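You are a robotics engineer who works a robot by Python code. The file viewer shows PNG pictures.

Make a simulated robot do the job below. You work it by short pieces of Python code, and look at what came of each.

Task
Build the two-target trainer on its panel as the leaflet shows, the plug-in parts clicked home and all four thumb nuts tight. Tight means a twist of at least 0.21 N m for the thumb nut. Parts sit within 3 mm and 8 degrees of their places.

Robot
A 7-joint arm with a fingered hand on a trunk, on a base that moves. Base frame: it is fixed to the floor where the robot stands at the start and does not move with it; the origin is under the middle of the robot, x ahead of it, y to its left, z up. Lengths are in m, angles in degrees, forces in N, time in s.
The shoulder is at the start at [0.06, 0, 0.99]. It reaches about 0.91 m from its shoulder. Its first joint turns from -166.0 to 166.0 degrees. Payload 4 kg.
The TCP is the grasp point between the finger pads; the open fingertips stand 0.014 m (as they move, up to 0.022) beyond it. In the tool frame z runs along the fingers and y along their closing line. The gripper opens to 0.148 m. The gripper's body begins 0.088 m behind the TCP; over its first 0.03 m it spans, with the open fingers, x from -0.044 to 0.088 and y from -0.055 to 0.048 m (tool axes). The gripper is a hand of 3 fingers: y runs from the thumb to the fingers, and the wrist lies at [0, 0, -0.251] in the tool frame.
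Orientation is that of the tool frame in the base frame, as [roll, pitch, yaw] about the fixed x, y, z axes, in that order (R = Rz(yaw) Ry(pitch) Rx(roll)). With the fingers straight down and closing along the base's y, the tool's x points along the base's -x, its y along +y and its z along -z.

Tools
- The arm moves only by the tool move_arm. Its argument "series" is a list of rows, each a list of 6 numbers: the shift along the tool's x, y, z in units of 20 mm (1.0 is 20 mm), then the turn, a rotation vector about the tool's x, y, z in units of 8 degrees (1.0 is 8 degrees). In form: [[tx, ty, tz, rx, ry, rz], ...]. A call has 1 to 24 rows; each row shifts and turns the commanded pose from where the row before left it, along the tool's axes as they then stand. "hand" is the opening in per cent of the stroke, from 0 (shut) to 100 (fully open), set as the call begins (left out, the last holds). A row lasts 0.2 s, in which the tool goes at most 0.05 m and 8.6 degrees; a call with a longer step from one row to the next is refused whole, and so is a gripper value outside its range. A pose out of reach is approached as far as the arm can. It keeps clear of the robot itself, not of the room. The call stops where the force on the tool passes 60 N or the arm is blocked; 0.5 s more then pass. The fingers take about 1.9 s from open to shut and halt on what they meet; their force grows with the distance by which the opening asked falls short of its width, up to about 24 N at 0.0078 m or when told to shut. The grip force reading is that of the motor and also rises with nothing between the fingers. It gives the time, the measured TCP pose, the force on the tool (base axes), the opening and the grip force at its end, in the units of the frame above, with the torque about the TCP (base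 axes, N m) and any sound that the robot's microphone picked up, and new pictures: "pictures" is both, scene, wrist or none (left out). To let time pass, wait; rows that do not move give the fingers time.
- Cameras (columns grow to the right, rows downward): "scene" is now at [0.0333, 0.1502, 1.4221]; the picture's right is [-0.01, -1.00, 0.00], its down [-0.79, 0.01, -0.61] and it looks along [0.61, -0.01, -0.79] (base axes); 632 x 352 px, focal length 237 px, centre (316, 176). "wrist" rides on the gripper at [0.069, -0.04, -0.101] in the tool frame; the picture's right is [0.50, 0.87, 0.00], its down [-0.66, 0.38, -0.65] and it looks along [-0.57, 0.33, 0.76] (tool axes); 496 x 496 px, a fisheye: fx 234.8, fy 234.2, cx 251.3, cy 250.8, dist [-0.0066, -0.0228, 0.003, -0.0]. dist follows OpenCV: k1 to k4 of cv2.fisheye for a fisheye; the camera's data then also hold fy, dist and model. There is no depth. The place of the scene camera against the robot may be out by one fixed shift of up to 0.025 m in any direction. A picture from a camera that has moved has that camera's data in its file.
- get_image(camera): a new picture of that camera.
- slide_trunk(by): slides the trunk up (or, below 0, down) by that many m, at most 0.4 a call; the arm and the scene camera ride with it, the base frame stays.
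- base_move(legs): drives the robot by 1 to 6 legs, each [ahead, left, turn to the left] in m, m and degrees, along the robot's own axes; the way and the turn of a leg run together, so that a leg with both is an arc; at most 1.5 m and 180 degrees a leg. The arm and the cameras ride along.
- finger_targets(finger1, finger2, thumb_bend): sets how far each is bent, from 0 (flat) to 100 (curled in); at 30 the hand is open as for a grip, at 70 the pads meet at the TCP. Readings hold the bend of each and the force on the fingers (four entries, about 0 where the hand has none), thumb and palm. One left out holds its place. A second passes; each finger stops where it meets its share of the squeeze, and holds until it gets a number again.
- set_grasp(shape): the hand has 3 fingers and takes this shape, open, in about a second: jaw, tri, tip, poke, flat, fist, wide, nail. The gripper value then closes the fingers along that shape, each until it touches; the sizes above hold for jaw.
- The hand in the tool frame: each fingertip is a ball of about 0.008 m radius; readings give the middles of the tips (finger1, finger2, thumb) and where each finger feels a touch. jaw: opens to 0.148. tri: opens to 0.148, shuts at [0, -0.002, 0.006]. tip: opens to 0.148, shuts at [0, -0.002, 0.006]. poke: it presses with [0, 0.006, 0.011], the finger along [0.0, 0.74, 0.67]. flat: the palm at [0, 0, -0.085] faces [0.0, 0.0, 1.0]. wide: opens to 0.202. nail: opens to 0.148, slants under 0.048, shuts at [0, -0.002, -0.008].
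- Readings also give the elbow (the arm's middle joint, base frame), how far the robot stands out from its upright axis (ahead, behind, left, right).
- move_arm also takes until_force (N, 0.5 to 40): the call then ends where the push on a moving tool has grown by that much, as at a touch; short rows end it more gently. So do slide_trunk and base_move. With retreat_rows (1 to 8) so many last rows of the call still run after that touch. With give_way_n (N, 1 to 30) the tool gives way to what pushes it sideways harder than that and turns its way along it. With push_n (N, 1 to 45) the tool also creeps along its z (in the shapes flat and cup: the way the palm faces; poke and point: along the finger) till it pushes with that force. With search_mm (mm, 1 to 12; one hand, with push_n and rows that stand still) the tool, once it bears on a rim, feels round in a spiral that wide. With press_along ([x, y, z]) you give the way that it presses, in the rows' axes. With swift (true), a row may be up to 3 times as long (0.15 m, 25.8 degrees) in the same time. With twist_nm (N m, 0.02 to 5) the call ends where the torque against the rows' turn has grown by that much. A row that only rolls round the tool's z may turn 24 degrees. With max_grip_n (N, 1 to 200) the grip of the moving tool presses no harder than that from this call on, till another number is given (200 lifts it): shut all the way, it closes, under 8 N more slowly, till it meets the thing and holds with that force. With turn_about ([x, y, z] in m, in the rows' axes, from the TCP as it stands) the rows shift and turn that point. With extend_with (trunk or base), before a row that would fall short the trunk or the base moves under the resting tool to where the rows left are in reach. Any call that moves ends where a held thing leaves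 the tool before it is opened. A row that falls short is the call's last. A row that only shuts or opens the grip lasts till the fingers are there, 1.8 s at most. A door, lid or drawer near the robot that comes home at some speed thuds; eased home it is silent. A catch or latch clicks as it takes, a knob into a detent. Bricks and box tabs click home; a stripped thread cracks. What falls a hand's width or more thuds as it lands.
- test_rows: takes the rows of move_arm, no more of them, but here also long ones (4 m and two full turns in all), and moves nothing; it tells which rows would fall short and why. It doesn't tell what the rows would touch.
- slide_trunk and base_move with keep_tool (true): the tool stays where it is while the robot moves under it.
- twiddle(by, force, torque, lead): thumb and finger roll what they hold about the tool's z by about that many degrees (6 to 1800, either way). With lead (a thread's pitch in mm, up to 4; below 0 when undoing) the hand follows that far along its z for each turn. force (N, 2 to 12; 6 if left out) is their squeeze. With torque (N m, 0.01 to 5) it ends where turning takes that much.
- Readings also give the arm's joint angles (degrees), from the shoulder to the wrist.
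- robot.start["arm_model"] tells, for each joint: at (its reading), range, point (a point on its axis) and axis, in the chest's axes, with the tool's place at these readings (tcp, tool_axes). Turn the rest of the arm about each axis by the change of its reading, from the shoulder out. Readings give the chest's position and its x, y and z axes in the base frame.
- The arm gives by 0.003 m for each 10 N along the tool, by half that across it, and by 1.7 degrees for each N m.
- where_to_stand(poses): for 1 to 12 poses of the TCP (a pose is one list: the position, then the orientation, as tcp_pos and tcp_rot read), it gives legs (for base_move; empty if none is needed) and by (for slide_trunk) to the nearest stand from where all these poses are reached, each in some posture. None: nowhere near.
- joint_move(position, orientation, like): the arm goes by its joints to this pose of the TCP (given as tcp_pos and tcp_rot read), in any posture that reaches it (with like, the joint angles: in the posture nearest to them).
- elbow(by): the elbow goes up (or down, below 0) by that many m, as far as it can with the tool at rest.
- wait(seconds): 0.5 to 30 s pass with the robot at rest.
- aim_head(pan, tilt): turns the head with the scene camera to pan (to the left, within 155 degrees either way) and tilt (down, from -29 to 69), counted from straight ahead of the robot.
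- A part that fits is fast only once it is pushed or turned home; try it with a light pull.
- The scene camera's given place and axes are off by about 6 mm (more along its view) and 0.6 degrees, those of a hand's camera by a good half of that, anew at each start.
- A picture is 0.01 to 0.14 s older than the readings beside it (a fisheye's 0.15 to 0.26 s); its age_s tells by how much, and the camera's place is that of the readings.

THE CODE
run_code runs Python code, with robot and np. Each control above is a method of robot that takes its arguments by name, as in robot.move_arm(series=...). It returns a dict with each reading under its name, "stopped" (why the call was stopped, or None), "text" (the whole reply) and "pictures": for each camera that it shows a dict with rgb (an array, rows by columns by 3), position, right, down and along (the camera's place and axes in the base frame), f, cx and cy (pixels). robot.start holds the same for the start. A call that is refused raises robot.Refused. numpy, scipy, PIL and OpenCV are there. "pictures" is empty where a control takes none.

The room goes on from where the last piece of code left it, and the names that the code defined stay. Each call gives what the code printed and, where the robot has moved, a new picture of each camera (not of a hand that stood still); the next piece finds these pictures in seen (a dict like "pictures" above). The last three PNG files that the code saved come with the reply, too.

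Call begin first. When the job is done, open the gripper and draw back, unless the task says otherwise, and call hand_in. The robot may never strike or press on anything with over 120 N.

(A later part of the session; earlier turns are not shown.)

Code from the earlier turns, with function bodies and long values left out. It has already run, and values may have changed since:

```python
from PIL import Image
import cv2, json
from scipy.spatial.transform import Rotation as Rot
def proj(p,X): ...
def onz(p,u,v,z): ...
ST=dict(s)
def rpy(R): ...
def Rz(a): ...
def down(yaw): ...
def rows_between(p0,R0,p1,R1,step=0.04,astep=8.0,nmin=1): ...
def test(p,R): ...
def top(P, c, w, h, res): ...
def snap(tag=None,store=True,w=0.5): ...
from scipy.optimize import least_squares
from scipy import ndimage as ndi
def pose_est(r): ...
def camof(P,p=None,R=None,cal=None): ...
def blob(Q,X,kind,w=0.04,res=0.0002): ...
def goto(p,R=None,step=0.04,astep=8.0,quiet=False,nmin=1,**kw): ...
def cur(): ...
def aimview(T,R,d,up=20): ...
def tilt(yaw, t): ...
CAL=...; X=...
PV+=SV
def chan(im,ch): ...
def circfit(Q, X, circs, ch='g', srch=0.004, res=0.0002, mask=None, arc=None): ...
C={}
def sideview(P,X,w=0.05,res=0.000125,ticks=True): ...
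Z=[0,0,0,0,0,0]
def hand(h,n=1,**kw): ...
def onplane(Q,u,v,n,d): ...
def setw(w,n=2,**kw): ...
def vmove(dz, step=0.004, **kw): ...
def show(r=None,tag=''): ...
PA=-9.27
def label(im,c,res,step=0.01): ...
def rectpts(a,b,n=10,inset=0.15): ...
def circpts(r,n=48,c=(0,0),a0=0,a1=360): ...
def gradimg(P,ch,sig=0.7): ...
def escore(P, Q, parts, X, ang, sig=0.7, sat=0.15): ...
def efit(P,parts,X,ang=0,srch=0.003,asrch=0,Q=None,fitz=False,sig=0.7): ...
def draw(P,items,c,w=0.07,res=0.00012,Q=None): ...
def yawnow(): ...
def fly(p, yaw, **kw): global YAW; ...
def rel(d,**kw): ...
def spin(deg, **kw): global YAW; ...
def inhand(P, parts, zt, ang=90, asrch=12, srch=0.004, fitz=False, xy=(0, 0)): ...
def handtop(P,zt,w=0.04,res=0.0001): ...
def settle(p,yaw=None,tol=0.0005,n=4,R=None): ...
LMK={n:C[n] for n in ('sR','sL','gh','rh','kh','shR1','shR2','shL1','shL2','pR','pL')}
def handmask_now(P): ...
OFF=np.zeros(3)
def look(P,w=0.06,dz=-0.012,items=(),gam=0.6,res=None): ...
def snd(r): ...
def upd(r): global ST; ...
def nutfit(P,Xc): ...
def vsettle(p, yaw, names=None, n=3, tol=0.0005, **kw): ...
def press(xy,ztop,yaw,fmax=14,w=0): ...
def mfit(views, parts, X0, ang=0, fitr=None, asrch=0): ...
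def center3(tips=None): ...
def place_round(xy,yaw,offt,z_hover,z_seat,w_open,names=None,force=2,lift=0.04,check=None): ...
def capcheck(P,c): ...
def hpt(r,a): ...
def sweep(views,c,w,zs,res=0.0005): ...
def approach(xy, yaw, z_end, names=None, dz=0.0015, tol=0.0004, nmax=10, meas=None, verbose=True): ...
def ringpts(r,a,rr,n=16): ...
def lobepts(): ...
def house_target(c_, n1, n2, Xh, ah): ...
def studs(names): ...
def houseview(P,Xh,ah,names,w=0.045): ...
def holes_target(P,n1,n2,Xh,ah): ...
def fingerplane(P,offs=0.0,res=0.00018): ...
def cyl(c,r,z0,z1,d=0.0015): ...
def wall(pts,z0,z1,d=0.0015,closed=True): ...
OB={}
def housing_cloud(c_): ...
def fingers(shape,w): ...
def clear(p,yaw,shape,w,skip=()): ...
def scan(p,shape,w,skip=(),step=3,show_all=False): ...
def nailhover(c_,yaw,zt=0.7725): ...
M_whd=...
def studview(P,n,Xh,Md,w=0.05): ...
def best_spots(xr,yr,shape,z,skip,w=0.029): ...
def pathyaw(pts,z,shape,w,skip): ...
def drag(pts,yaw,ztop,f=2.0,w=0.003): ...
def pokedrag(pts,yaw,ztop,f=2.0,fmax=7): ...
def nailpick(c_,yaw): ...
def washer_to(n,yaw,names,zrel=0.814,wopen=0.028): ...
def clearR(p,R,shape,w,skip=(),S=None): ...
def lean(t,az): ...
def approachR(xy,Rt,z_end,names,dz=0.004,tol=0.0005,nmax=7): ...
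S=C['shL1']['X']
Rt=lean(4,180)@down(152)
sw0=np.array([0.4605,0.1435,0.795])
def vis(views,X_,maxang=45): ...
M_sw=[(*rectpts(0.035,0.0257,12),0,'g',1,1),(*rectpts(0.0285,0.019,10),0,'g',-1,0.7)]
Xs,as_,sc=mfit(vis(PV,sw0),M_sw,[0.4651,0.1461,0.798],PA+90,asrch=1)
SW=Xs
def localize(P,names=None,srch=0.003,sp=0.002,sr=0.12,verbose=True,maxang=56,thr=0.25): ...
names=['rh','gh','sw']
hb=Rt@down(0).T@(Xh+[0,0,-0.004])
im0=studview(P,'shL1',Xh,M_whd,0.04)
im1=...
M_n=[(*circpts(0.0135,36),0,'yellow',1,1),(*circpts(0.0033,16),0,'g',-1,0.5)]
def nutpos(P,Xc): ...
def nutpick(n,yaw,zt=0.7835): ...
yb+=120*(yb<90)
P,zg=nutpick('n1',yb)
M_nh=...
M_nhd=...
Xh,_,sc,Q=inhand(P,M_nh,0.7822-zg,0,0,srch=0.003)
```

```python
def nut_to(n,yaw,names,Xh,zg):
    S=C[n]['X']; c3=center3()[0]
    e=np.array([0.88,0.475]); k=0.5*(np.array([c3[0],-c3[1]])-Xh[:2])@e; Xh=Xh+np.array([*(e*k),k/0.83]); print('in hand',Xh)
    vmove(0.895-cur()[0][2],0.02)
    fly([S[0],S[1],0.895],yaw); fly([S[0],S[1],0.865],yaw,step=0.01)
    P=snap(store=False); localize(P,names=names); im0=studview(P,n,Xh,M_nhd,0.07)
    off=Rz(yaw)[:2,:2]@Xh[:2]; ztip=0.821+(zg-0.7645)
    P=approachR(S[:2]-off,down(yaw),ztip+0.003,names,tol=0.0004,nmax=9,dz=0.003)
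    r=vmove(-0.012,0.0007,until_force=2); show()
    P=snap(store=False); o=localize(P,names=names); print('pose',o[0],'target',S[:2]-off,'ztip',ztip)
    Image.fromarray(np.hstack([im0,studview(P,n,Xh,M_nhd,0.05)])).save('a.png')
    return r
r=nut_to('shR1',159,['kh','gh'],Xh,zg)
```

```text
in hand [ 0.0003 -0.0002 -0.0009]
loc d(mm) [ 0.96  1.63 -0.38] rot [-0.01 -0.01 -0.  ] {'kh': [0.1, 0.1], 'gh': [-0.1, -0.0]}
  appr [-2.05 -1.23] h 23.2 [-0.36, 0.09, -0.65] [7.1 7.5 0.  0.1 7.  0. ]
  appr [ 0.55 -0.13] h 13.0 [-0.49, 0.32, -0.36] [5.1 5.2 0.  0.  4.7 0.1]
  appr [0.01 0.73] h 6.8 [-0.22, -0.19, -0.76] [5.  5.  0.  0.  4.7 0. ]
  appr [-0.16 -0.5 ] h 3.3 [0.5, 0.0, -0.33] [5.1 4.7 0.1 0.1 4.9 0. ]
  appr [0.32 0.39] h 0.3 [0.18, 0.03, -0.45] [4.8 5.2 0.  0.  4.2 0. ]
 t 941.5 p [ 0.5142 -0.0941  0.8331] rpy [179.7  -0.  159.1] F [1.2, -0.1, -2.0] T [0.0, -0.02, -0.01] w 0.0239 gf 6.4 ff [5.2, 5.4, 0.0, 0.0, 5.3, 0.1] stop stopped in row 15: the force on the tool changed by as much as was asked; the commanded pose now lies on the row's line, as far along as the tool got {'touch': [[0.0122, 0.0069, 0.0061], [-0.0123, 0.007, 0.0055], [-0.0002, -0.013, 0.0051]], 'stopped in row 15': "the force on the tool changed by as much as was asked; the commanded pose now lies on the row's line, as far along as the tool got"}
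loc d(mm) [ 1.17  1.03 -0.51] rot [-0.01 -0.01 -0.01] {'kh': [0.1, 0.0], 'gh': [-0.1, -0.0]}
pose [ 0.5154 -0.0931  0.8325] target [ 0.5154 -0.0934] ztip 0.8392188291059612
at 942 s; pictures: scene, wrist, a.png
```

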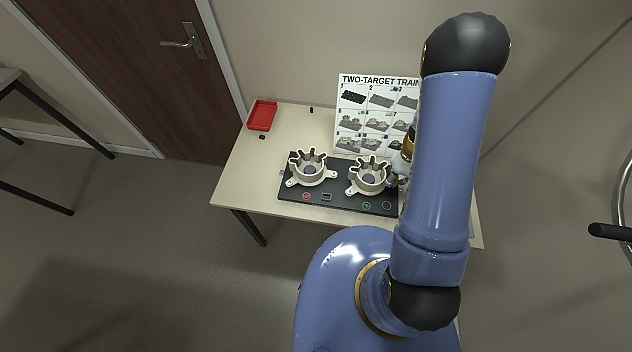

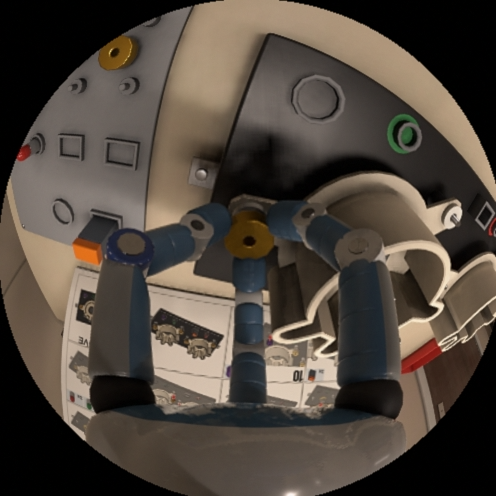

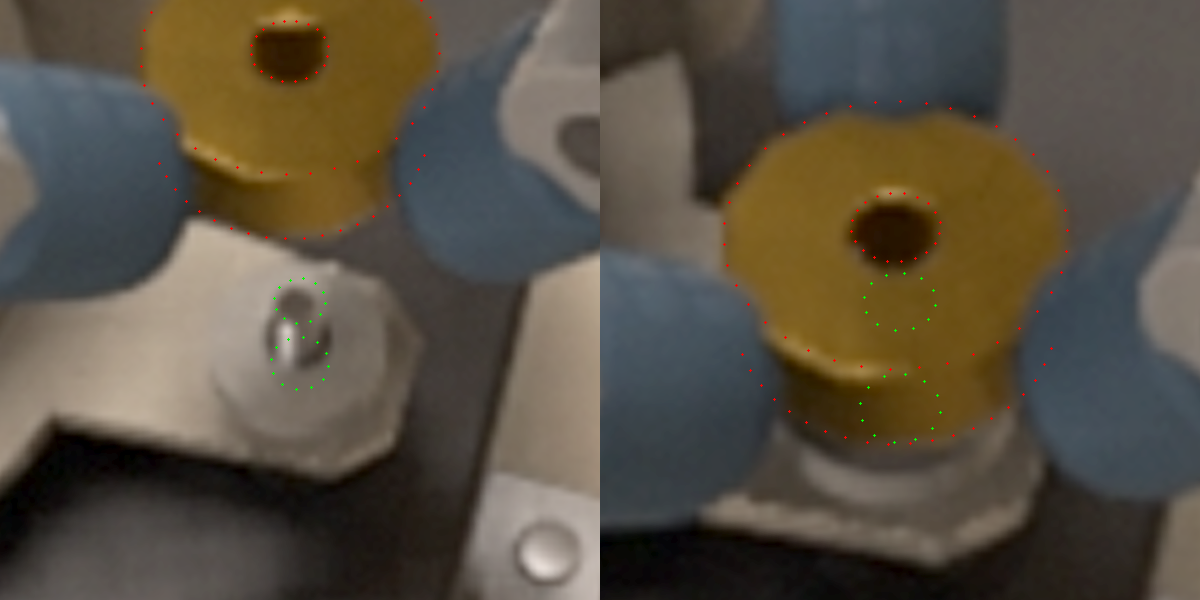

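```python
r=upd(robot.wait(seconds=0.6)); show()
r=upd(robot.move_arm(series=[[0,0,0.04,0,0,0],Z,Z,Z])); show()
r=upd(robot.twiddle(by=360,force=6,torque=0.1,lead=1.0)); print(r['text'])
P=snap(store=False); localize(P,names=['kh','gh'])
S=C['shR1']['X']
def nutz(P,S):
    best=max((escore(P,camof(P),M_nw(P),np.array([S[0],S[1],z]),0),z) for z in np.arange(0.818,0.842,0.0002)); return best[1],best[0]
def M_nw(P):
    R=(P.get('pose') or pose_est(P['r']))[1]; y=np.degrees(np.arctan2(R[1,0],R[0,0]))
    return [(*circpts(0.0132,24,a0=y+110,a1=y+310),0,'yellow',1,1),(*circpts(0.0132,12,a0=y+5,a1=y+55),-0.0105,'yellow',1,0.6)]
print('nut top',nutz(P,S))
def nutview(P,n,w=0.06):
    S=C[n]['X']; z,sc=nutz(P,S); print('nut top',round(z,4),round(sc,2))
    im=draw(P,[(M_nw(P),[S[0],S[1],z],0,(255,0,0))],[S[0],S[1],0.82],w,w/600.01)[:600,:600]; return (255*(im/255.)**0.7).astype(np.uint8)
Image.fromarray(nutview(P,'shR1')).save('a.png')
```

```text
t 942.6 p [ 0.5148 -0.0942  0.8332] rpy [179.7   0.  159.1] F [0.1, -0.2, -1.3] T [-0.02, 0.01, 0.0] w 0.0239 gf 6.8 ff [5.3, 5.3, 0.1, 0.0, 5.3, 0.1] stop None {'mean force': [-0.83, 0.02, -1.04], 'touch': [[0.0125, 0.0074, 0.0066], [-0.0122, 0.007, 0.0061], [0.0002, -0.0119, 0.0045]]}
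 t 943.5 p [ 0.5148 -0.0941  0.8332] rpy [179.7   0.  159.1] F [-0.3, 0.5, 1.3] T [-0.01, 0.02, 0.0] w 0.0231 gf 5.9 ff [5.0, 4.8, 0.0, 0.0, 5.1, 0.0] stop None {'mean force': [-0.51, -0.09, -0.58], 'touch': [[0.0112, 0.0071, 0.0057], [-0.0125, 0.0072, 0.0057], [0.0002, -0.0129, 0.0062]]}
t: 958.2
tcp_pos: [0.4996, -0.1024, 0.8382]
tcp_rot: [177.7, -1.5, 113.5]
force: [-11.1, -14.4, 1.6]
mean force: [-5.24, -6.73, 1.3]
torque: [0.42, -0.26, 0.46]
width: 0.0374
gripper_force: 0.1
shape: tip
bend: [60.0, 61.0, 60.0]
finger forces: [17.7, 0.1, 0.0, 0.1, 0.0, 0.1]
fingertips: [[0.0243, 0.0129, 0.0066], [-0.022, 0.012, 0.0058], [0.0, -0.0254, 0.0049]]
touch: [[0.0471, 0.0304, -0.0214], -, -]
joint angles: [0.4, 40.4, -22.3, 123.2, 44.7, 24.4, -83.1]
elbow: [0.3843, -0.0003, 1.3754]
trunk travel left (down, up): [-0.575, 0.015]
robot x, y, heading: [0.0855, 0.0191, -0.2]
stands out: [0.476, 0.325, 0.327, 0.274]
chest position: [0.0816, 0.0145, 1.1389]
chest axes: [[1.0, -0.0016, 0.0009], [0.0016, 1.0, 0.0011], [-0.0009, -0.0011, 1.0]]
head pan, tilt: [0.0, 60.0]
fingers rolled: 18.0
strokes: 2
stopped: the twist at the wrist rose to the torque asked for
loc d(mm) [ 1.29 -0.4   0.93] rot [ 0.02  0.01 -0.01] {'kh': [-0.1, 0.0], 'gh': [0.1, -0.0]}
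nut top (np.float64(0.8313999999999985), np.float64(1.0942711653860107))
nut top 0.8314 1.09
at 959 s; pictures: scene, wrist, a.png
```

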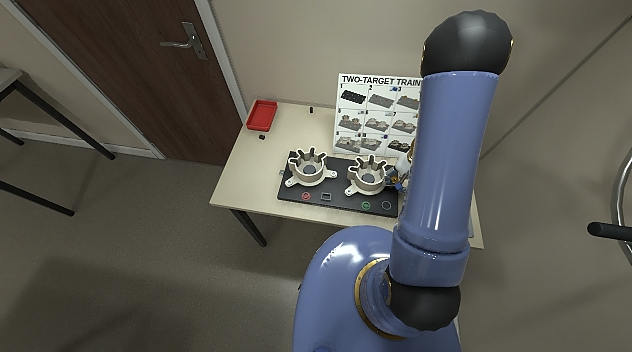

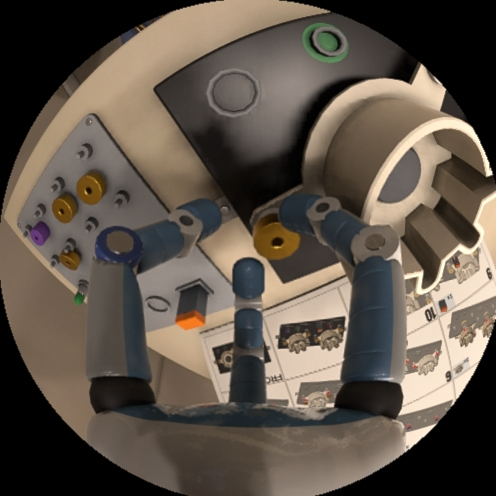

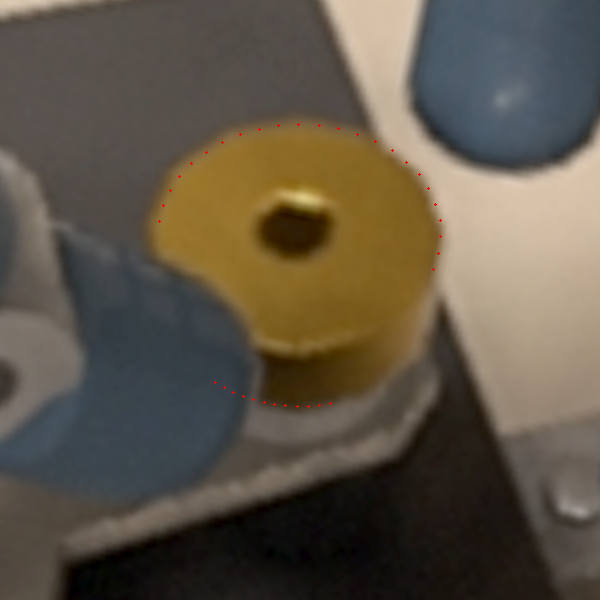

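```python
for i in range(8):
    y=yawnow()
    if y>156: break
    r=upd(robot.move_arm(series=[[0,0,0,0,0,-0.375]]*2+[Z,Z])); print(np.round(cur()[0],4),np.round(rpy(cur()[1]),1),r.get('mean force'),r['finger forces'],r.get('touch'),r['stopped'])
    if np.linalg.norm(r.get('mean force',r['force']))>25: break
YAW=yawnow()
P=snap(store=False); localize(P,names=['kh','gh'])
Image.fromarray(nutview(P,'shR1',0.08)).save('a.png')
```

```text
[ 0.503  -0.1043  0.8366] [177.7  -1.5 118.9] [-6.8, -16.65, 1.81] [19.4, 0.0, 0.0, 0.0, 0.1, 0.0] [[0.0456, 0.0328, -0.0207], None, None] None
[ 0.5028 -0.1036  0.8367] [177.6  -1.4 124.4] [-2.17, -13.09, 2.24] [12.3, 0.0, 0.0, 0.0, 0.0, 0.0] [[0.0474, 0.0318, -0.0202], None, None] None
[ 0.5039 -0.1006  0.8375] [177.8  -0.7 131. ] [-1.13, -6.36, 1.0] [5.1, 0.6, 0.1, 0.0, 0.1, 0.0] [[0.0472, 0.0341, -0.0205], [-0.0163, 0.0108, 0.0068], None] None
[ 0.5046 -0.0992  0.837 ] [177.9  -0.3 136.6] [1.15, -2.05, 0.56] [0.1, 2.5, 0.0, 0.1, 0.1, 0.0] [None, [-0.0172, 0.0115, 0.0067], None] None
[ 0.5047 -0.0995  0.8367] [178.   -0.1 142.4] [2.21, -3.59, 0.08] [0.0, 4.4, 0.1, 0.1, 0.0, 0.1] [None, [-0.0172, 0.0113, 0.0072], None] None
[ 0.5065 -0.0996  0.8365] [178.    0.3 148.2] [3.68, -4.04, 0.42] [0.0, 4.9, 0.0, 0.0, 0.0, 0.1] [None, [-0.0164, 0.0133, 0.0057], None] None
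[ 0.5066 -0.0981  0.8378] [178.1   0.5 154.6] [5.26, -0.48, 1.36] [0.0, 5.5, 0.0, 0.0, 0.0, 0.0] [None, [-0.0164, 0.0132, 0.0071], None] None
[ 0.5068 -0.0983  0.8378] [177.9   0.5 160.3] [6.02, -1.03, 3.19] [0.1, 6.2, 0.0, 0.1, 0.0, 0.0] [None, [-0.0145, 0.0109, 0.0068], None] None
loc d(mm) [ 0.72  0.24 -0.49] rot [-0.02 -0.01 -0.  ] {'kh': [0.1, 0.0], 'gh': [-0.1, -0.0]}
nut top 0.8312 0.55
at 970 s; pictures: scene, wrist, a.png
```

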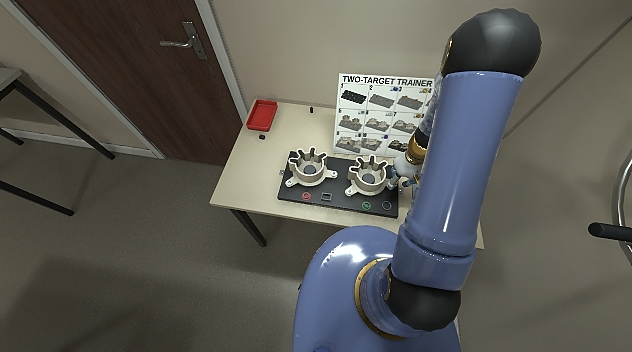

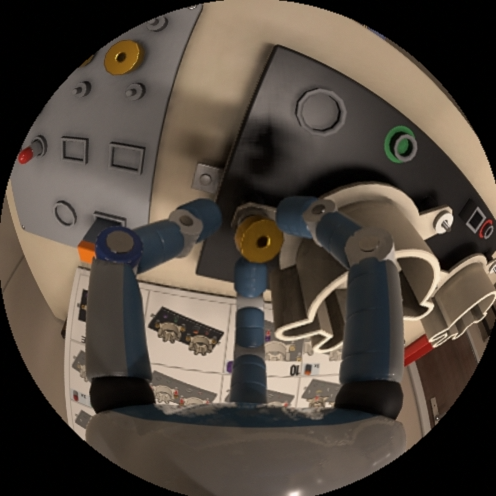

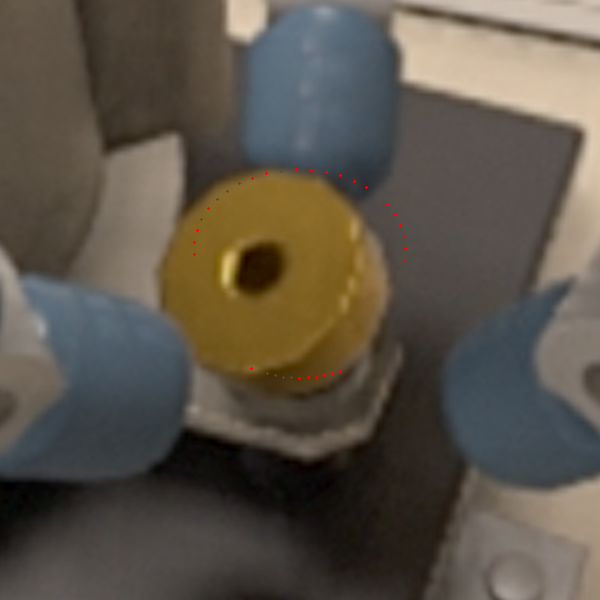

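```python
for i in range(4):
    p0,R0=cur(); e=np.array([S[0]-0.0008,S[1]-0.0005,0.8365])-p0
    e*=min(1,0.003/np.linalg.norm(e))
    rv=Rot.from_matrix(down(159)@R0.T).as_rotvec(); rv*=min(1,np.radians(0.6)/np.linalg.norm(rv))
    r=upd(robot.move_arm(series=rows_between(p0,R0,p0+e,Rot.from_rotvec(rv).as_matrix()@R0,0.001)+[Z,Z])); print(np.round(cur()[0],4),np.round(rpy(cur()[1]),1),r.get('mean force'),r['finger forces'],r.get('touch'))
P=snap(store=False); localize(P,names=['kh','gh'])
Image.fromarray(nutview(P,'shR1',0.07)).save('a.png')
```

```text
[ 0.5074 -0.0966  0.8369] [178.4   0.3 160.4] [1.92, -0.27, 2.49] [0.0, 2.5, 0.0, 0.0, 0.0, 0.1] [None, [-0.0149, 0.0117, 0.0078], None]
[ 0.5098 -0.0959  0.8362] [178.9   0.5 159.9] [0.26, 0.45, 0.32] [0.0, 0.3, 0.1, 0.0, 0.0, 0.0] None
[ 0.5121 -0.0935  0.8353] [179.4   0.  159.6] [-0.37, -0.2, 0.1] [0.1, 0.0, 0.0, 0.0, 0.1, 0.0] None
[ 0.5149 -0.0943  0.8377] [179.8   0.2 159. ] [0.04, -0.19, 0.08] [0.0, 0.0, 0.1, 0.0, 0.0, 0.0] None
loc d(mm) [ 0.11 -0.37 -0.47] rot [-0.02 -0.01 -0.  ] {'kh': [0.0, -0.0], 'gh': [-0.1, -0.0]}
nut top 0.8316 1.23
at 975 s; pictures: scene, wrist, a.png
```

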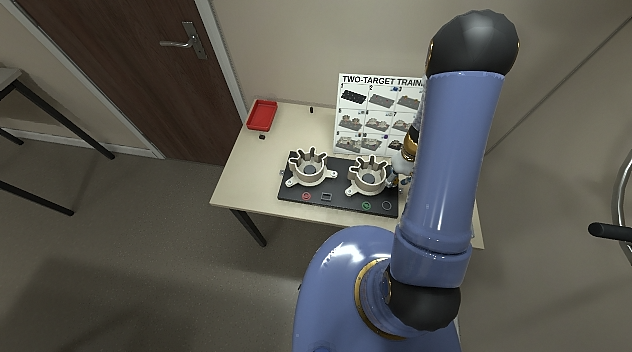

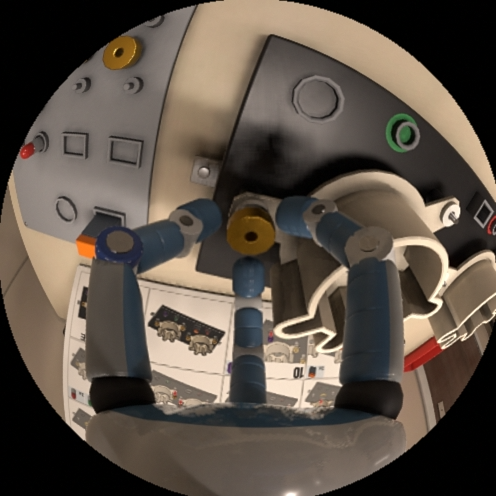

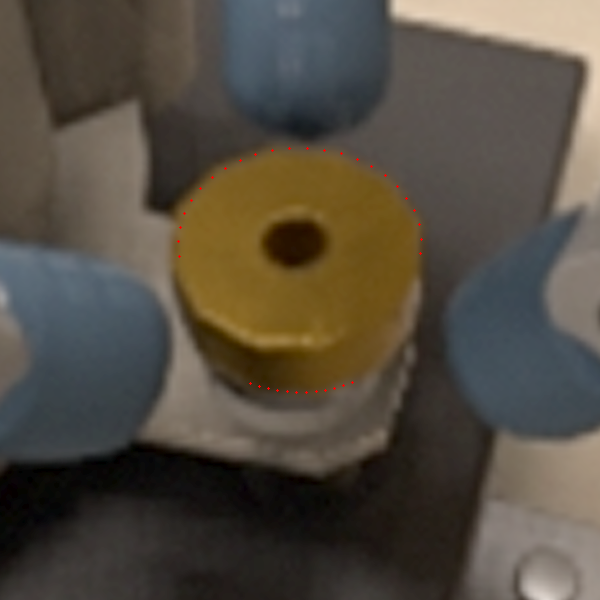

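```python
def window(n,z,w,margin=0.001):
    S=C[n]['X']; ys=np.arange(0,120,1.0)
    cl=np.array([clearR([S[0],S[1],z],down(y),'tip',w)[0] for y in ys]); i=cl.argmax(); lo=hi=i
    if cl.min()>margin: return 'all',round(cl.min()*1000,1)
    while cl[(lo-1)%120]>margin: lo-=1
    while cl[(hi+1)%120]>margin: hi+=1
    return (lo,hi,round(cl[i]*1000,1),'min',round(cl.min()*1000,1))
for n in ('shR1','shR2','shL1'):
    for z in (0.836,0.832,0.828):
        print(n,z,window(n,z,0.023),window(n,z,0.029))
    for z in (0.847,0.843,0.839): print(n,'top',z,window(n,z,0.003))
```

```text
shR1 0.836 (np.int64(29), np.int64(54), np.float64(8.4), 'min', np.float64(-9.1)) (np.int64(31), np.int64(50), np.float64(7.4), 'min', np.float64(-9.3))
shR1 0.832 (np.int64(30), np.int64(50), np.float64(7.5), 'min', np.float64(-9.2)) (np.int64(32), np.int64(48), np.float64(6.9), 'min', np.float64(-9.4))
shR1 0.828 (np.int64(32), np.int64(48), np.float64(6.8), 'min', np.float64(-9.3)) (np.int64(33), np.int64(46), np.float64(6.4), 'min', np.float64(-9.5))
shR1 top 0.847 ('all', np.float64(1.1))
shR1 top 0.843 (np.int64(10), np.int64(92), np.float64(13.7), 'min', np.float64(-1.1))
shR1 top 0.839 (np.int64(17), np.int64(85), np.float64(12.4), 'min', np.float64(-3.3))
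shR2 0.836 (np.int64(32), np.int64(58), np.float64(8.5), 'min', np.float64(-9.1)) (np.int64(36), np.int64(56), np.float64(8.0), 'min', np.float64(-9.2))
shR2 0.832 (np.int64(36), np.int64(56), np.float64(8.0), 'min', np.float64(-9.2)) (np.int64(38), np.int64(55), np.float64(7.2), 'min', np.float64(-9.3))
shR2 0.828 (np.int64(38), np.int64(55), np.float64(7.2), 'min', np.float64(-9.3)) (np.int64(40), np.int64(54), np.float64(6.5), 'min', np.float64(-9.4))
shR2 top 0.847 ('all', np.float64(1.3))
shR2 top 0.843 (np.int64(-6), np.int64(78), np.float64(14.0), 'min', np.float64(-0.8))
shR2 top 0.839 (np.int64(1), np.int64(70), np.float64(12.6), 'min', np.float64(-3.1))
shL1 0.836 (np.int64(29), np.int64(46), np.float64(4.5), 'min', np.float64(-9.2)) (np.int64(31), np.int64(39), np.float64(3.3), 'min', np.float64(-9.3))
shL1 0.832 (np.int64(31), np.int64(40), np.float64(3.6), 'min', np.float64(-9.3)) (np.int64(32), np.int64(36), np.float64(2.2), 'min', np.float64(-9.4))
shL1 0.828 (np.int64(32), np.int64(36), np.float64(2.4), 'min', np.float64(-9.3)) (np.int64(33), np.int64(34), np.float64(1.5), 'min', np.float64(-9.6))
shL1 top 0.847 ('all', np.float64(1.0))
shL1 top 0.843 (np.int64(10), np.int64(91), np.float64(11.9), 'min', np.float64(-1.2))
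shL1 top 0.839 (np.int64(17), np.int64(85), np.float64(10.2), 'min', np.float64(-3.4))
at 975 s; pictures: none, as the robot has not moved
```

```python
def rollrows(deg,step=15):
    n=int(max(1,np.ceil(abs(deg)/step))); return [[0,0,0,0,0,float(-deg/8/n)]]*n
def nutmeas(n,names):
    P=snap(store=False); localize(P,names=names,verbose=False); z,sc=nutz(P,C[n]['X']); return P,z,sc
vmove(0.018,0.006); setw(0.005,max_grip_n=8)
spin(205-yawnow()%360); YAW=yawnow()%360; print(YAW)
P=approachR(S[:2],down(205),0.850,['kh','gh'],dz=0.002,tol=0.0005)
r=vmove(-0.007,0.0007,until_force=2); show()
for k in range(3):
    r=upd(robot.move_arm(series=[Z]*2,push_n=4)); z0=cur()[0][2]
    r=upd(robot.move_arm(series=rollrows(-70,10)+[Z,Z],push_n=4)); show()
    r=upd(robot.move_arm(series=[[0,0,-0.2,0,0,0]]+rollrows(70)+[[0,0,0.12,0,0,0]])); 
    r=vmove(-0.004,0.0007,until_force=1.5); print('touch',cur()[0])
P=snap(store=False); Image.fromarray(look(P,0.07,-0.015)).save('a.png')
```

```text
205.48754774182046
  appr [0.19 0.94] h 5.1 [-0.2, -0.1, 0.12] [0.1 0.  0.  0.  0.  0. ]
  appr [ 0.14 -0.14] h 2.5 [-0.03, -0.2, -0.11] [0.  0.1 0.  0.  0.  0.1]
  appr [-0.56 -0.21] h 0.5 [0.18, -0.06, 0.03] [0. 0. 0. 0. 0. 0.]
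  appr [0.28 1.19] h 0.9 [0.12, -0.41, 0.12] [0.1 0.  0.  0.  0.  0. ]
  appr [ 0.18 -0.06] h -0.5 [0.06, 0.08, -0.17] [0.  0.  0.  0.  0.1 0. ]
 t 985.8 p [ 0.5153 -0.0924  0.8461] rpy [ 179.8    0.1 -154.7] F [-0.3, 0.0, 1.7] T [-0.04, 0.02, -0.03] w 0.0056 gf 0.1 ff [0.0, 0.7, 0.1, 0.0, 0.4, 0.0] stop stopped in row 7: the force on the tool changed by as much as was asked; the commanded pose now lies on the row's line, as far along as the tool got {'touch': [None, [-0.0084, 0.0032, 0.0148], [0.0016, -0.0126, 0.0152]], 'stopped in row 7': "the force on the tool changed by as much as was asked; the commanded pose now lies on the row's line, as far along as the tool got"}
 t 988.5 p [ 0.515  -0.0931  0.8451] rpy [180.    0.2 134.9] F [1.4, 1.1, 3.2] T [0.0, 0.01, -0.02] w 0.0058 gf 0.0 ff [0.9, 0.4, 0.0, 0.1, 2.0, 0.0] stop None {'mean force': [0.82, 0.04, 3.34], 'touch': [[0.0083, 0.0031, 0.0147], None, [0.0013, -0.0112, 0.0146]]}
touch [ 0.5152 -0.0931  0.8459]
 t 994.5 p [ 0.5145 -0.0925  0.8441] rpy [-180.    -0.1  134.8] F [0.5, 0.4, 4.6] T [-0.04, 0.02, 0.02] w 0.0052 gf 0.1 ff [0.0, 0.1, 0.0, 0.1, 4.1, 0.1] stop None {'mean force': [0.13, -0.31, 3.22], 'touch': [None, None, [0.0004, -0.0081, 0.0135]]}
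touch [ 0.515  -0.0939  0.8451]
 t 1000.2 p [ 0.5161 -0.0934  0.8454] rpy [180.    0.  134.5] F [0.1, -1.2, 9.2] T [-0.05, 0.03, 0.04] w 0.0041 gf 0.0 ff [1.8, 2.3, 0.0, 0.0, 4.0, 0.1] stop None {'mean force': [0.1, -0.54, 6.19], 'touch': [[0.009, 0.0041, 0.0153], [-0.0078, 0.0039, 0.0151], [-0.0005, -0.0109, 0.0156]]}
touch [ 0.515  -0.0925  0.8451]
at 1003 s; pictures: scene, wrist, a.png
```

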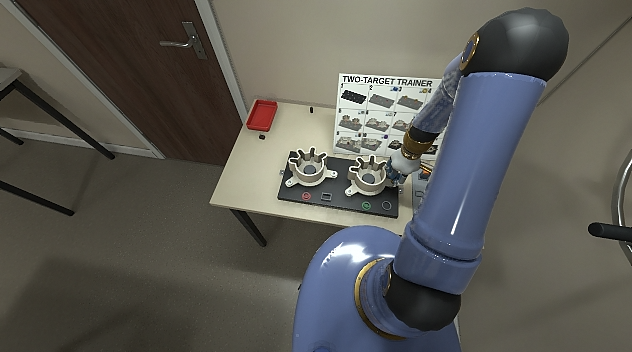

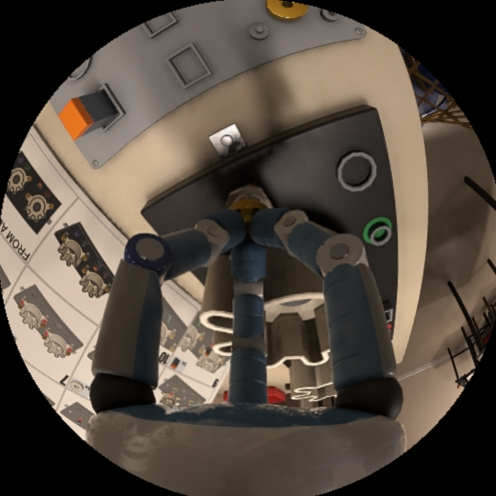

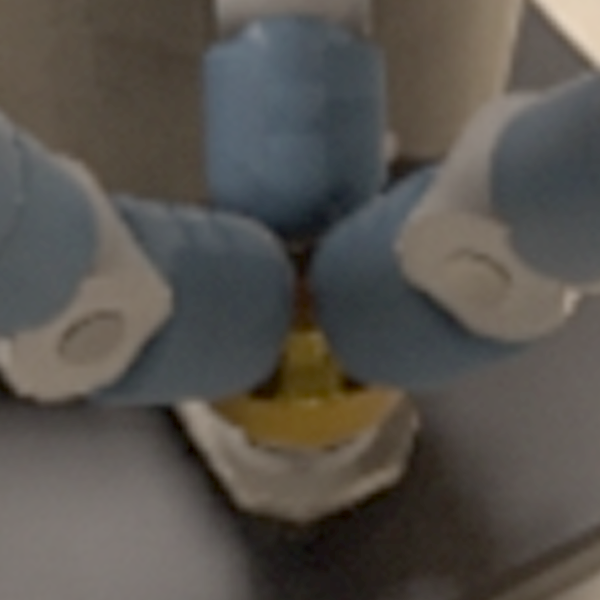

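```python
def topstrokes(n,k,y0,span=70,f=4,names=None):
    zs=[]
    for i in range(k):
        r=upd(robot.move_arm(series=[Z]*2,push_n=f))
        r=upd(robot.move_arm(series=rollrows(-span,10)+[Z,Z],push_n=f,twist_nm=0.15))
        zs.append(round(cur()[0][2],4)); F=r.get('mean force',r['force'])
        hit=[t for t in (r.get('touch') or []) if t is not None and t[2]<0.005]
        if r['stopped'] or hit or np.hypot(*F[:2])>4: show(); stop=True
        else: stop=False
        S_=C[n]['X']; p0,R0=cur(); back=(y0-yawnow()+180)%360-180
        e=R0.T@np.array([S_[0]-p0[0]-DO[0],S_[1]-p0[1]-DO[1],0])*0.5
        r=upd(robot.move_arm(series=[[float(e[0]/0.02),float(e[1]/0.02),-0.225,0,0,0]]+rollrows(back)+[[0,0,0.1,0,0,0]]))
        if stop: break
        if i<k-1: r=vmove(-0.005,0.0008,until_force=1.5)
    print(zs); return zs
DO=(P['pose'][0]-pose_est(P['r'])[0])[:2] if 'pose' in P else np.zeros(2)
topstrokes('shR1',10,205)
vmove(0.012,0.006); spin(159-yawnow()%360); YAW=yawnow()%360; setw(0.04)
P,z,sc=nutmeas('shR1',['kh','gh'])
Image.fromarray(nutview(P,'shR1',0.06)).save('a.png')
```

```text
[np.float64(0.8451), np.float64(0.8449), np.float64(0.845), np.float64(0.8451), np.float64(0.8452), np.float64(0.8453), np.float64(0.845), np.float64(0.8452), np.float64(0.8443), np.float64(0.845)]
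nut top 0.8318 1.14
at 1064 s; pictures: scene, wrist, a.png
```

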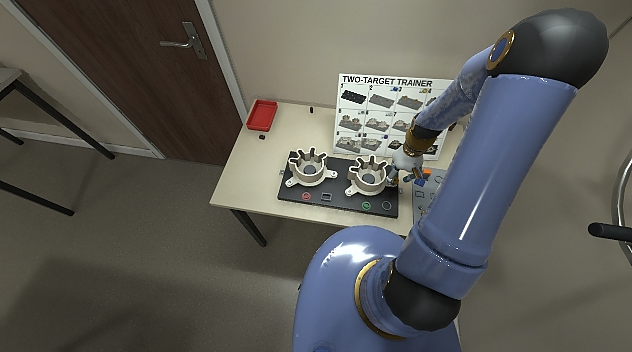

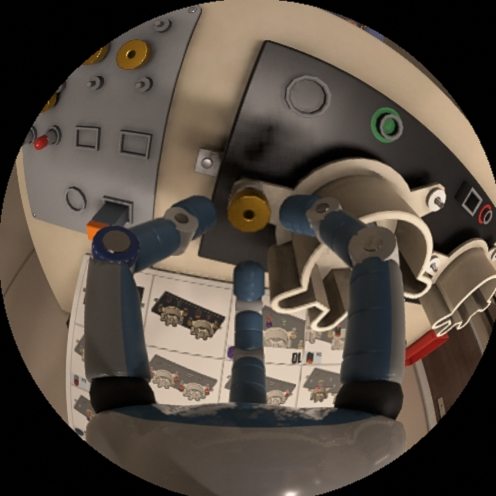

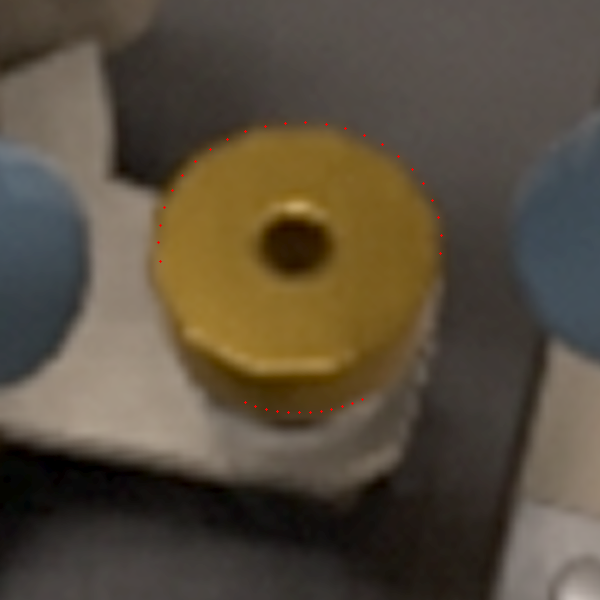

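```python
vmove(0.05,0.02); setw(0.005)
def sidepose(T,az,el,d,up=22):
    # line of sight from azimuth az, elevation el
    R=tilt(az-30,49.2+up-el); p,R,zm=aimview(T,R,d,up); return p,R
T=[S[0],S[1],0.817]
for az in (215,230):
    p,R=sidepose(T,az,16,0.17); print(p,R[:,2],p+R@CAL['t'],p+R@np.array([0,0,-0.251]),clearR(p,R,'tip',0.005)[0],test(p,R)[:70])
print(ST['joint angles'],ST['elbow'])
```

```text
[ 0.4852 -0.1162  0.8727] [ 0.6726  0.471  -0.5707] [ 0.3807 -0.1866  0.8623] [ 0.3164 -0.2344  1.0159] 0.053812904922945624 every row is in reach
fingertips at the last pose, as now bent (base f
[ 0.4922 -0.1231  0.8727] [ 0.5278  0.6291 -0.5707] [ 0.4095 -0.2183  0.8623] [ 0.3598 -0.281   1.0159] 0.05725542033558515 every row is in reach
fingertips at the last pose, as now bent (base f
[25.0, 28.5, 10.4, 121.3, -9.6, 31.0, -76.7] [0.3207, -0.0594, 1.4204]
at 1066 s; pictures: scene, wrist
```

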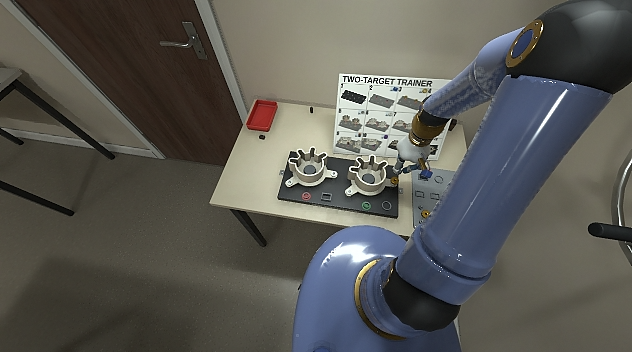

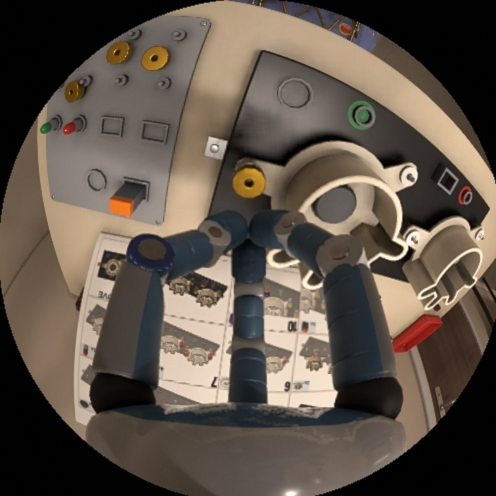

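```python
p,R=sidepose(T,232,13,0.165)
goto([0.50,-0.125,0.90],down(200),quiet=True); goto(p+[0,0,0.02],R,quiet=True); goto(p,R,until_force=3)
P=snap(store=False)
im=sideview(P,[S[0],S[1],0.812],0.06,0.00008); im=(255*(im/255.)**0.7).astype(np.uint8)
Image.fromarray(im).save('a.png')
```

```text
t 1071.2 pos [0.495, -0.1215, 0.8707] rot [141.0, 47.3, -175.3] F [0.0, 1.1, 0.1] T [0.0, 0.02, 0.02] w 0.0032 gf 0.0 stop None
at 1072 s; pictures: scene, wrist, a.png
```

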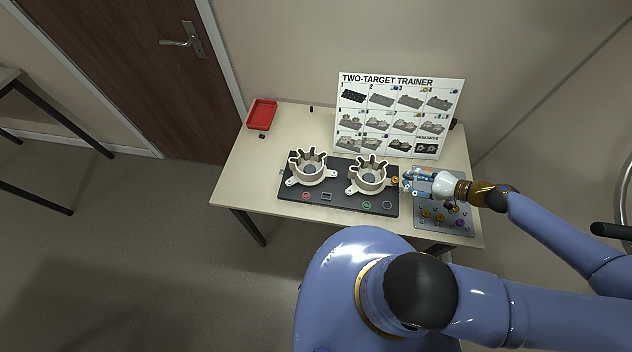

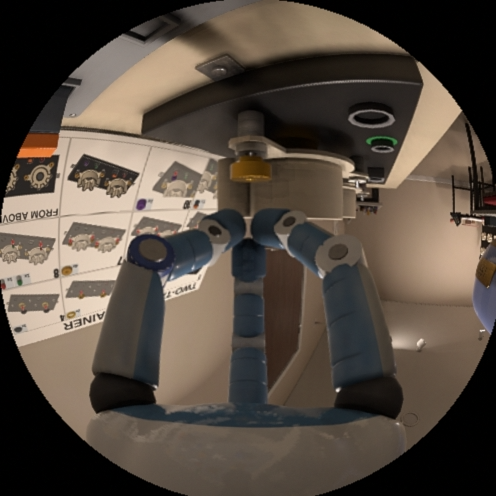

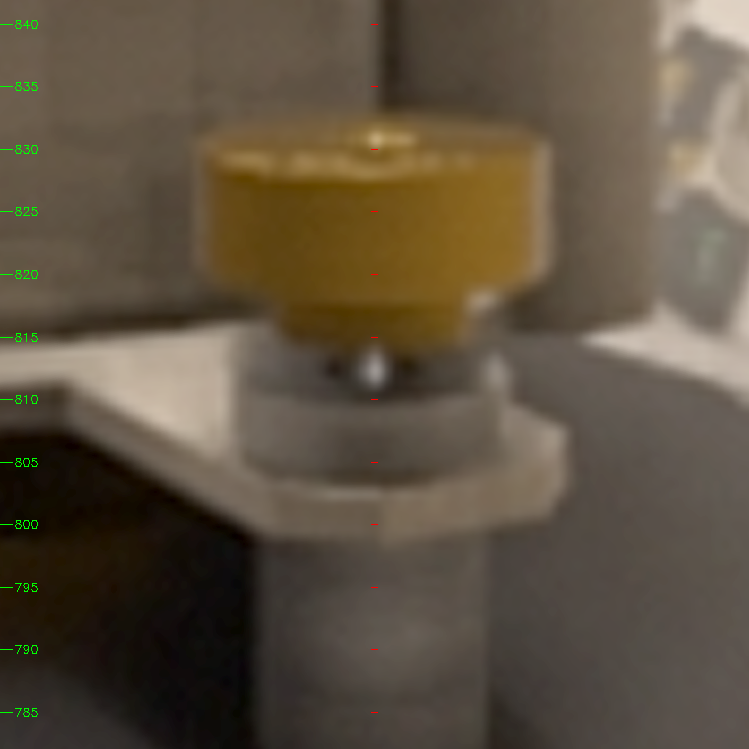

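```python
print(ST['elbow'],ST['stands out'],ST['joint angles'])
r=upd(robot.elbow(by=0.15)); print(r['elbow'],r['stands out'],r['joint angles'],r['stopped'])
goto(cur()[0]+[0,0,0.03],quiet=True); goto([0.505,-0.11,0.90],down(190),quiet=True); YAW=190
print(ST['elbow'],ST['stands out'],ST['joint angles'])
r=upd(robot.elbow(by=0.1)); print(r['elbow'],r['stands out'],r['joint angles'],r['stopped'])
```

```text
[0.082, -0.317, 1.165] [0.433, 0.325, 0.329, 0.401] [105.5, 81.9, 60.9, 118.8, -21.4, 33.7, -156.2]
[0.1075, -0.3144, 1.2026] [0.433, 0.325, 0.329, 0.396] [101.1, 75.3, 54.8, 118.7, -4.3, 31.8, -171.4] None
[0.306, -0.0984, 1.4097] [0.475, 0.325, 0.329, 0.274] [38.2, 30.1, 22.1, 121.8, -21.1, 31.7, -100.5]
[0.306, -0.0984, 1.4097] [0.475, 0.325, 0.329, 0.274] [38.1, 30.2, 22.1, 121.8, -21.2, 31.7, -100.4] None
at 1076 s; pictures: scene, wrist
```

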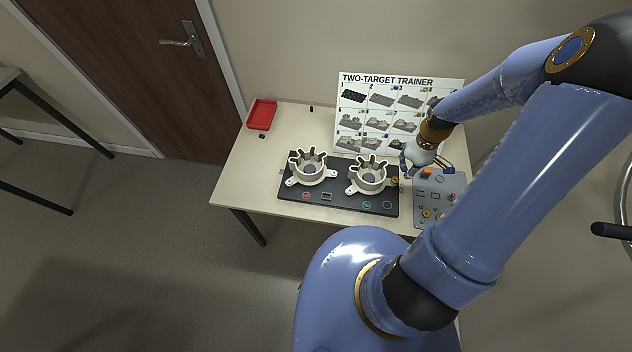

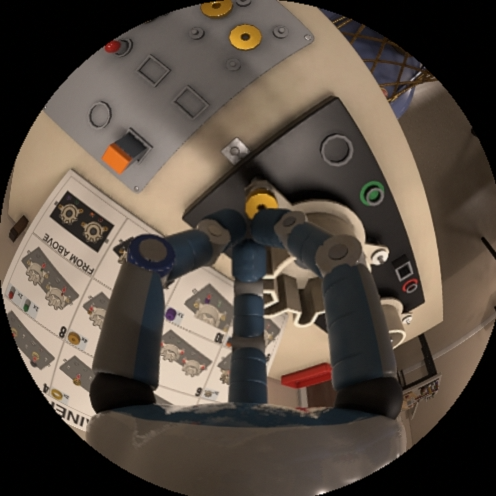

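```python
def nutphase(P,S,z):
    # angle (mod 30) of the twelve-cornered outline, from the far rim of the top face
    Q=camof(P); R=(P.get('pose') or pose_est(P['r']))[1]; y=np.degrees(np.arctan2(R[1,0],R[0,0]))
    A=np.concatenate([np.arange(y+110,y+185,1.5),np.arange(y+235,y+310,1.5)]); rs=np.arange(0.0115,0.0155,0.0001)
    g=ndi.gaussian_filter(chan(P['rgb'],'yellow'),0.5); rr=[]
    for a_ in A:
        pts=np.c_[S[:2]+np.outer(rs,hpt(1,a_)),np.full(len(rs),z)]; uv=proj(Q,pts); v=ndi.map_coordinates(g,[uv[:,1],uv[:,0]],order=3)
        d=-np.gradient(v); d=np.clip(d-0.3*d.max(),0,None); rr.append((d*rs).sum()/(d.sum()+1e-9))
    t=np.radians(A); B=np.c_[np.ones(len(A)),np.cos(t),np.sin(t),np.cos(2*t),np.sin(2*t),np.cos(12*t),np.sin(12*t)]
    c=np.linalg.lstsq(B,np.array(rr),rcond=None)[0]
    return round(np.degrees(np.arctan2(c[-1],c[-2]))/12%30,1),round(np.hypot(c[-1],c[-2])*1000,2)
WO=0.031
setw(WO)
fly([S[0],S[1],0.86],169)
P=approachR(S[:2]-Rz(169)[:2,:2]@[0.0002,-0.0005],down(169),0.834,['kh','gh'],dz=0.004,tol=0.0005)
def tq(n=4):
    return np.round(np.mean([upd(robot.move_arm(series=[Z]))['torque'] for _ in range(n)],0),3)
for k in range(4):
    P,z,sc=nutmeas('shR1',['kh','gh']); print('top',round(z,4),'phase',nutphase(P,S,z))
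    r=upd(robot.move_arm(series=[Z,Z],hand=0,max_grip_n=10)); t0=tq()
    r=upd(robot.move_arm(series=rollrows(-18,6)+[Z,Z],twist_nm=0.2)); t1=tq(); print(round(yawnow(),1),t0,t1,r.get('mean force'),r['finger forces'],r['width'],r['stopped'])
    r=upd(robot.move_arm(series=[Z]+rollrows((169-yawnow()+180)%360-180,10),hand=100*WO/0.148))
P,z,sc=nutmeas('shR1',['kh','gh']); print('top',round(z,4),'phase',nutphase(P,S,z))
Image.fromarray(nutview(P,'shR1',0.06)).save('a.png')
```

```text
appr [-0.84 -2.35] h 26.5 [-0.03, 0.29, -0.35] [0.1 0.1 0.  0.  0.  0.1]
  appr [0.36 0.68] h 14.7 [0.03, -0.01, -0.06] [0.  0.  0.1 0.  0.  0. ]
  appr [0.19 0.47] h 7.3 [-0.38, -0.08, 0.05] [0.1 0.  0.  0.  0.  0. ]
  appr [-0.06 -0.59] h 3.2 [-0.16, 0.07, -0.11] [0.  0.  0.  0.1 0.1 0. ]
  appr [-0.02  0.44] h 0.9 [-0.06, -0.05, 0.16] [0.1 0.  0.  0.  0.1 0.1]
  appr [-0.19 -0.56] h -0.4 [-0.07, 0.04, -0.08] [0. 0. 0. 0. 0. 0.]
  appr [0.7  0.44] h -0.3 [0.08, 0.24, -0.12] [0. 0. 0. 0. 0. 0.]
top 0.8318 phase (np.float64(20.7), np.float64(0.18))
150.9 [-0.012 -0.008 -0.015] [-0.002  0.005  0.012] [-1.93, 0.03, 0.05] [8.4, 7.5, 0.0, 0.0, 7.6, 0.0] 0.0226 None
top 0.8314 phase (np.float64(14.4), np.float64(0.14))
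151.5 [0.015 0.005 0.022] [ 0.028 -0.008  0.018] [-1.0, 0.21, 0.06] [9.6, 9.1, 0.0, 0.1, 8.3, 0.0] 0.0228 None
top 0.8316 phase (np.float64(18.1), np.float64(0.24))
150.5 [ 0.02  -0.032 -0.01 ] [-0.008  0.018  0.028] [-0.11, 0.37, -0.17] [9.2, 8.4, 0.1, 0.0, 7.9, 0.0] 0.0225 None
top 0.8314 phase (np.float64(15.0), np.float64(0.17))
151.1 [-0.01  -0.01   0.015] [ 0.015 -0.005  0.03 ] [-0.34, 1.51, 0.85] [8.6, 8.3, 0.0, 0.0, 6.1, 0.1] 0.0221 None
top 0.8314 phase (np.float64(20.0), np.float64(0.17))
nut top 0.8314 1.17
at 1116 s; pictures: scene, wrist, a.png
```

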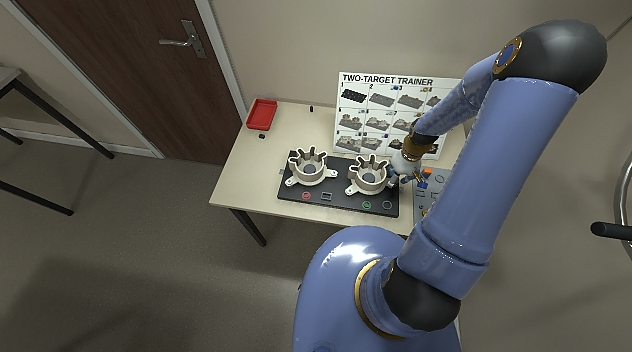

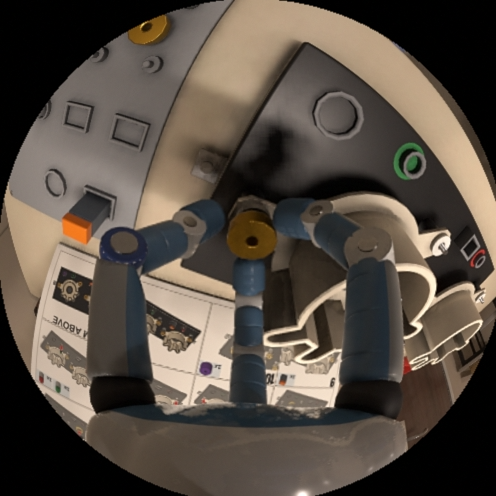

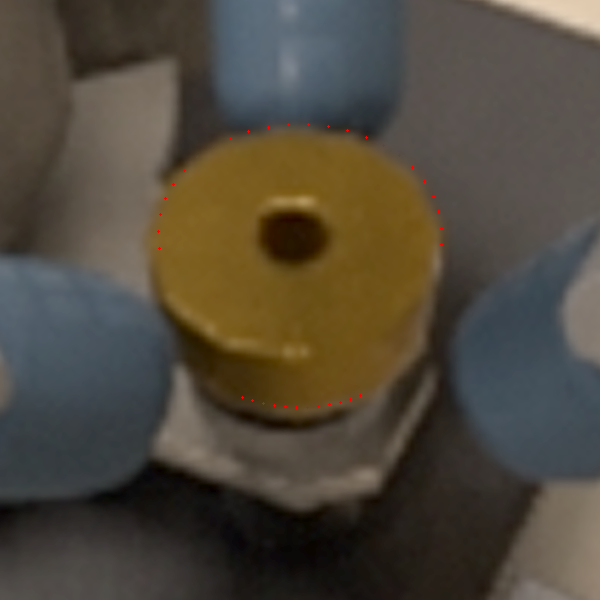

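```python
def nuttop(P,S,z=0.8312):
    localize(P,names=['kh','gh'],verbose=False)
    im=top(camof(P),[S[0],S[1],z],0.034,0.034,0.0001).astype(float); im=(255*(im/im.max())**0.8).astype(np.uint8).copy()
    ph=nutphase(P,S,z); cv2.putText(im,'%.0f ph %.1f %.2f'%(yawnow(),*ph),(5,15),0,0.5,(0,255,0)); return im
ims=[]
for k in range(2):
    ims.append(nuttop(snap(store=False),S))
    r=upd(robot.move_arm(series=[Z,Z],hand=0,max_grip_n=10))
    r=upd(robot.move_arm(series=[Z]*3,push_n=4)); show()
    r=upd(robot.move_arm(series=rollrows(-20,4)+[Z,Z],push_n=4,twist_nm=0.2)); show(); print(tq(8))
    ims.append(nuttop(snap(store=False),S))
    r=upd(robot.move_arm(series=[Z,Z],hand=100*WO/0.148)); show()
    ims.append(nuttop(snap(store=False),S))
    r=upd(robot.move_arm(series=rollrows((170-yawnow()+180)%360-180,10))); vmove(0.834-cur()[0][2])
    ims.append(nuttop(snap(store=False),S))
Image.fromarray(np.vstack([np.hstack(ims[:4]),np.hstack(ims[4:])])).save('a.png')
```

```text
t 1119.3 p [ 0.5147 -0.0952  0.8316] rpy [-180.     0.3  169.1] F [-0.3, -0.3, 4.4] T [0.0, 0.01, 0.01] w 0.0235 gf 10.2 ff [9.8, 9.7, 0.0, 0.1, 7.7, 0.1] stop None {'mean force': [-0.1, -0.06, 2.86], 'touch': [[0.0127, 0.0086, 0.0042], [-0.0107, 0.008, 0.0059], [0.001, -0.0125, 0.0049]]}
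 t 1120.9 p [ 0.5138 -0.0957  0.8313] rpy [179.8   0.2 148.9] F [-0.1, 0.0, 4.3] T [0.01, 0.0, 0.03] w 0.0235 gf 10.5 ff [10.3, 9.7, 0.0, 0.0, 7.3, 0.0] stop None {'mean force': [0.0, 0.11, 3.43], 'touch': [[0.0133, 0.0094, 0.0049], [-0.0114, 0.0083, 0.006], [0.0014, -0.012, 0.0048]]}
[ 0.022 -0.001  0.023]
 t 1125.5 p [ 0.5139 -0.095   0.8302] rpy [179.9   0.2 149. ] F [0.4, -0.3, -0.3] T [0.0, 0.0, 0.05] w 0.0309 gf 0.1 ff [0.2, 0.1, 0.0, 0.0, 0.1, 0.0] stop None {'mean force': [0.1, -0.07, 0.92]}
 t 1131.0 p [ 0.5143 -0.0941  0.8331] rpy [179.9   0.4 169.8] F [-1.2, 0.0, 3.9] T [-0.01, 0.02, -0.02] w 0.0234 gf 10.6 ff [10.0, 10.0, 0.0, 0.0, 9.1, 0.0] stop None {'mean force': [-0.14, 0.85, 2.9], 'touch': [[0.0124, 0.0069, 0.0064], [-0.0118, 0.007, 0.0056], [-0.0004, -0.013, 0.0044]]}
 t 1132.6 p [ 0.5138 -0.0941  0.8328] rpy [179.9   0.  150. ] F [-0.6, 0.2, 4.3] T [0.04, 0.01, 0.04] w 0.0235 gf 10.1 ff [10.5, 9.8, 0.1, 0.1, 9.2, 0.1] stop None {'mean force': [-0.78, -0.15, 4.26], 'touch': [[0.0128, 0.0063, 0.006], [-0.0103, 0.0072, 0.0063], [0.0007, -0.0128, 0.0055]]}
[-0.001  0.001  0.034]
 t 1136.9 p [ 0.5141 -0.094   0.8314] rpy [179.9   0.1 149.9] F [-0.1, -0.8, 0.3] T [-0.01, 0.03, -0.02] w 0.0298 gf 0.0 ff [0.1, 0.0, 0.0, 0.1, 0.0, 0.0] stop None {'mean force': [-0.48, 0.07, 1.35]}
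at 1140 s; pictures: scene, wrist, a.png
```

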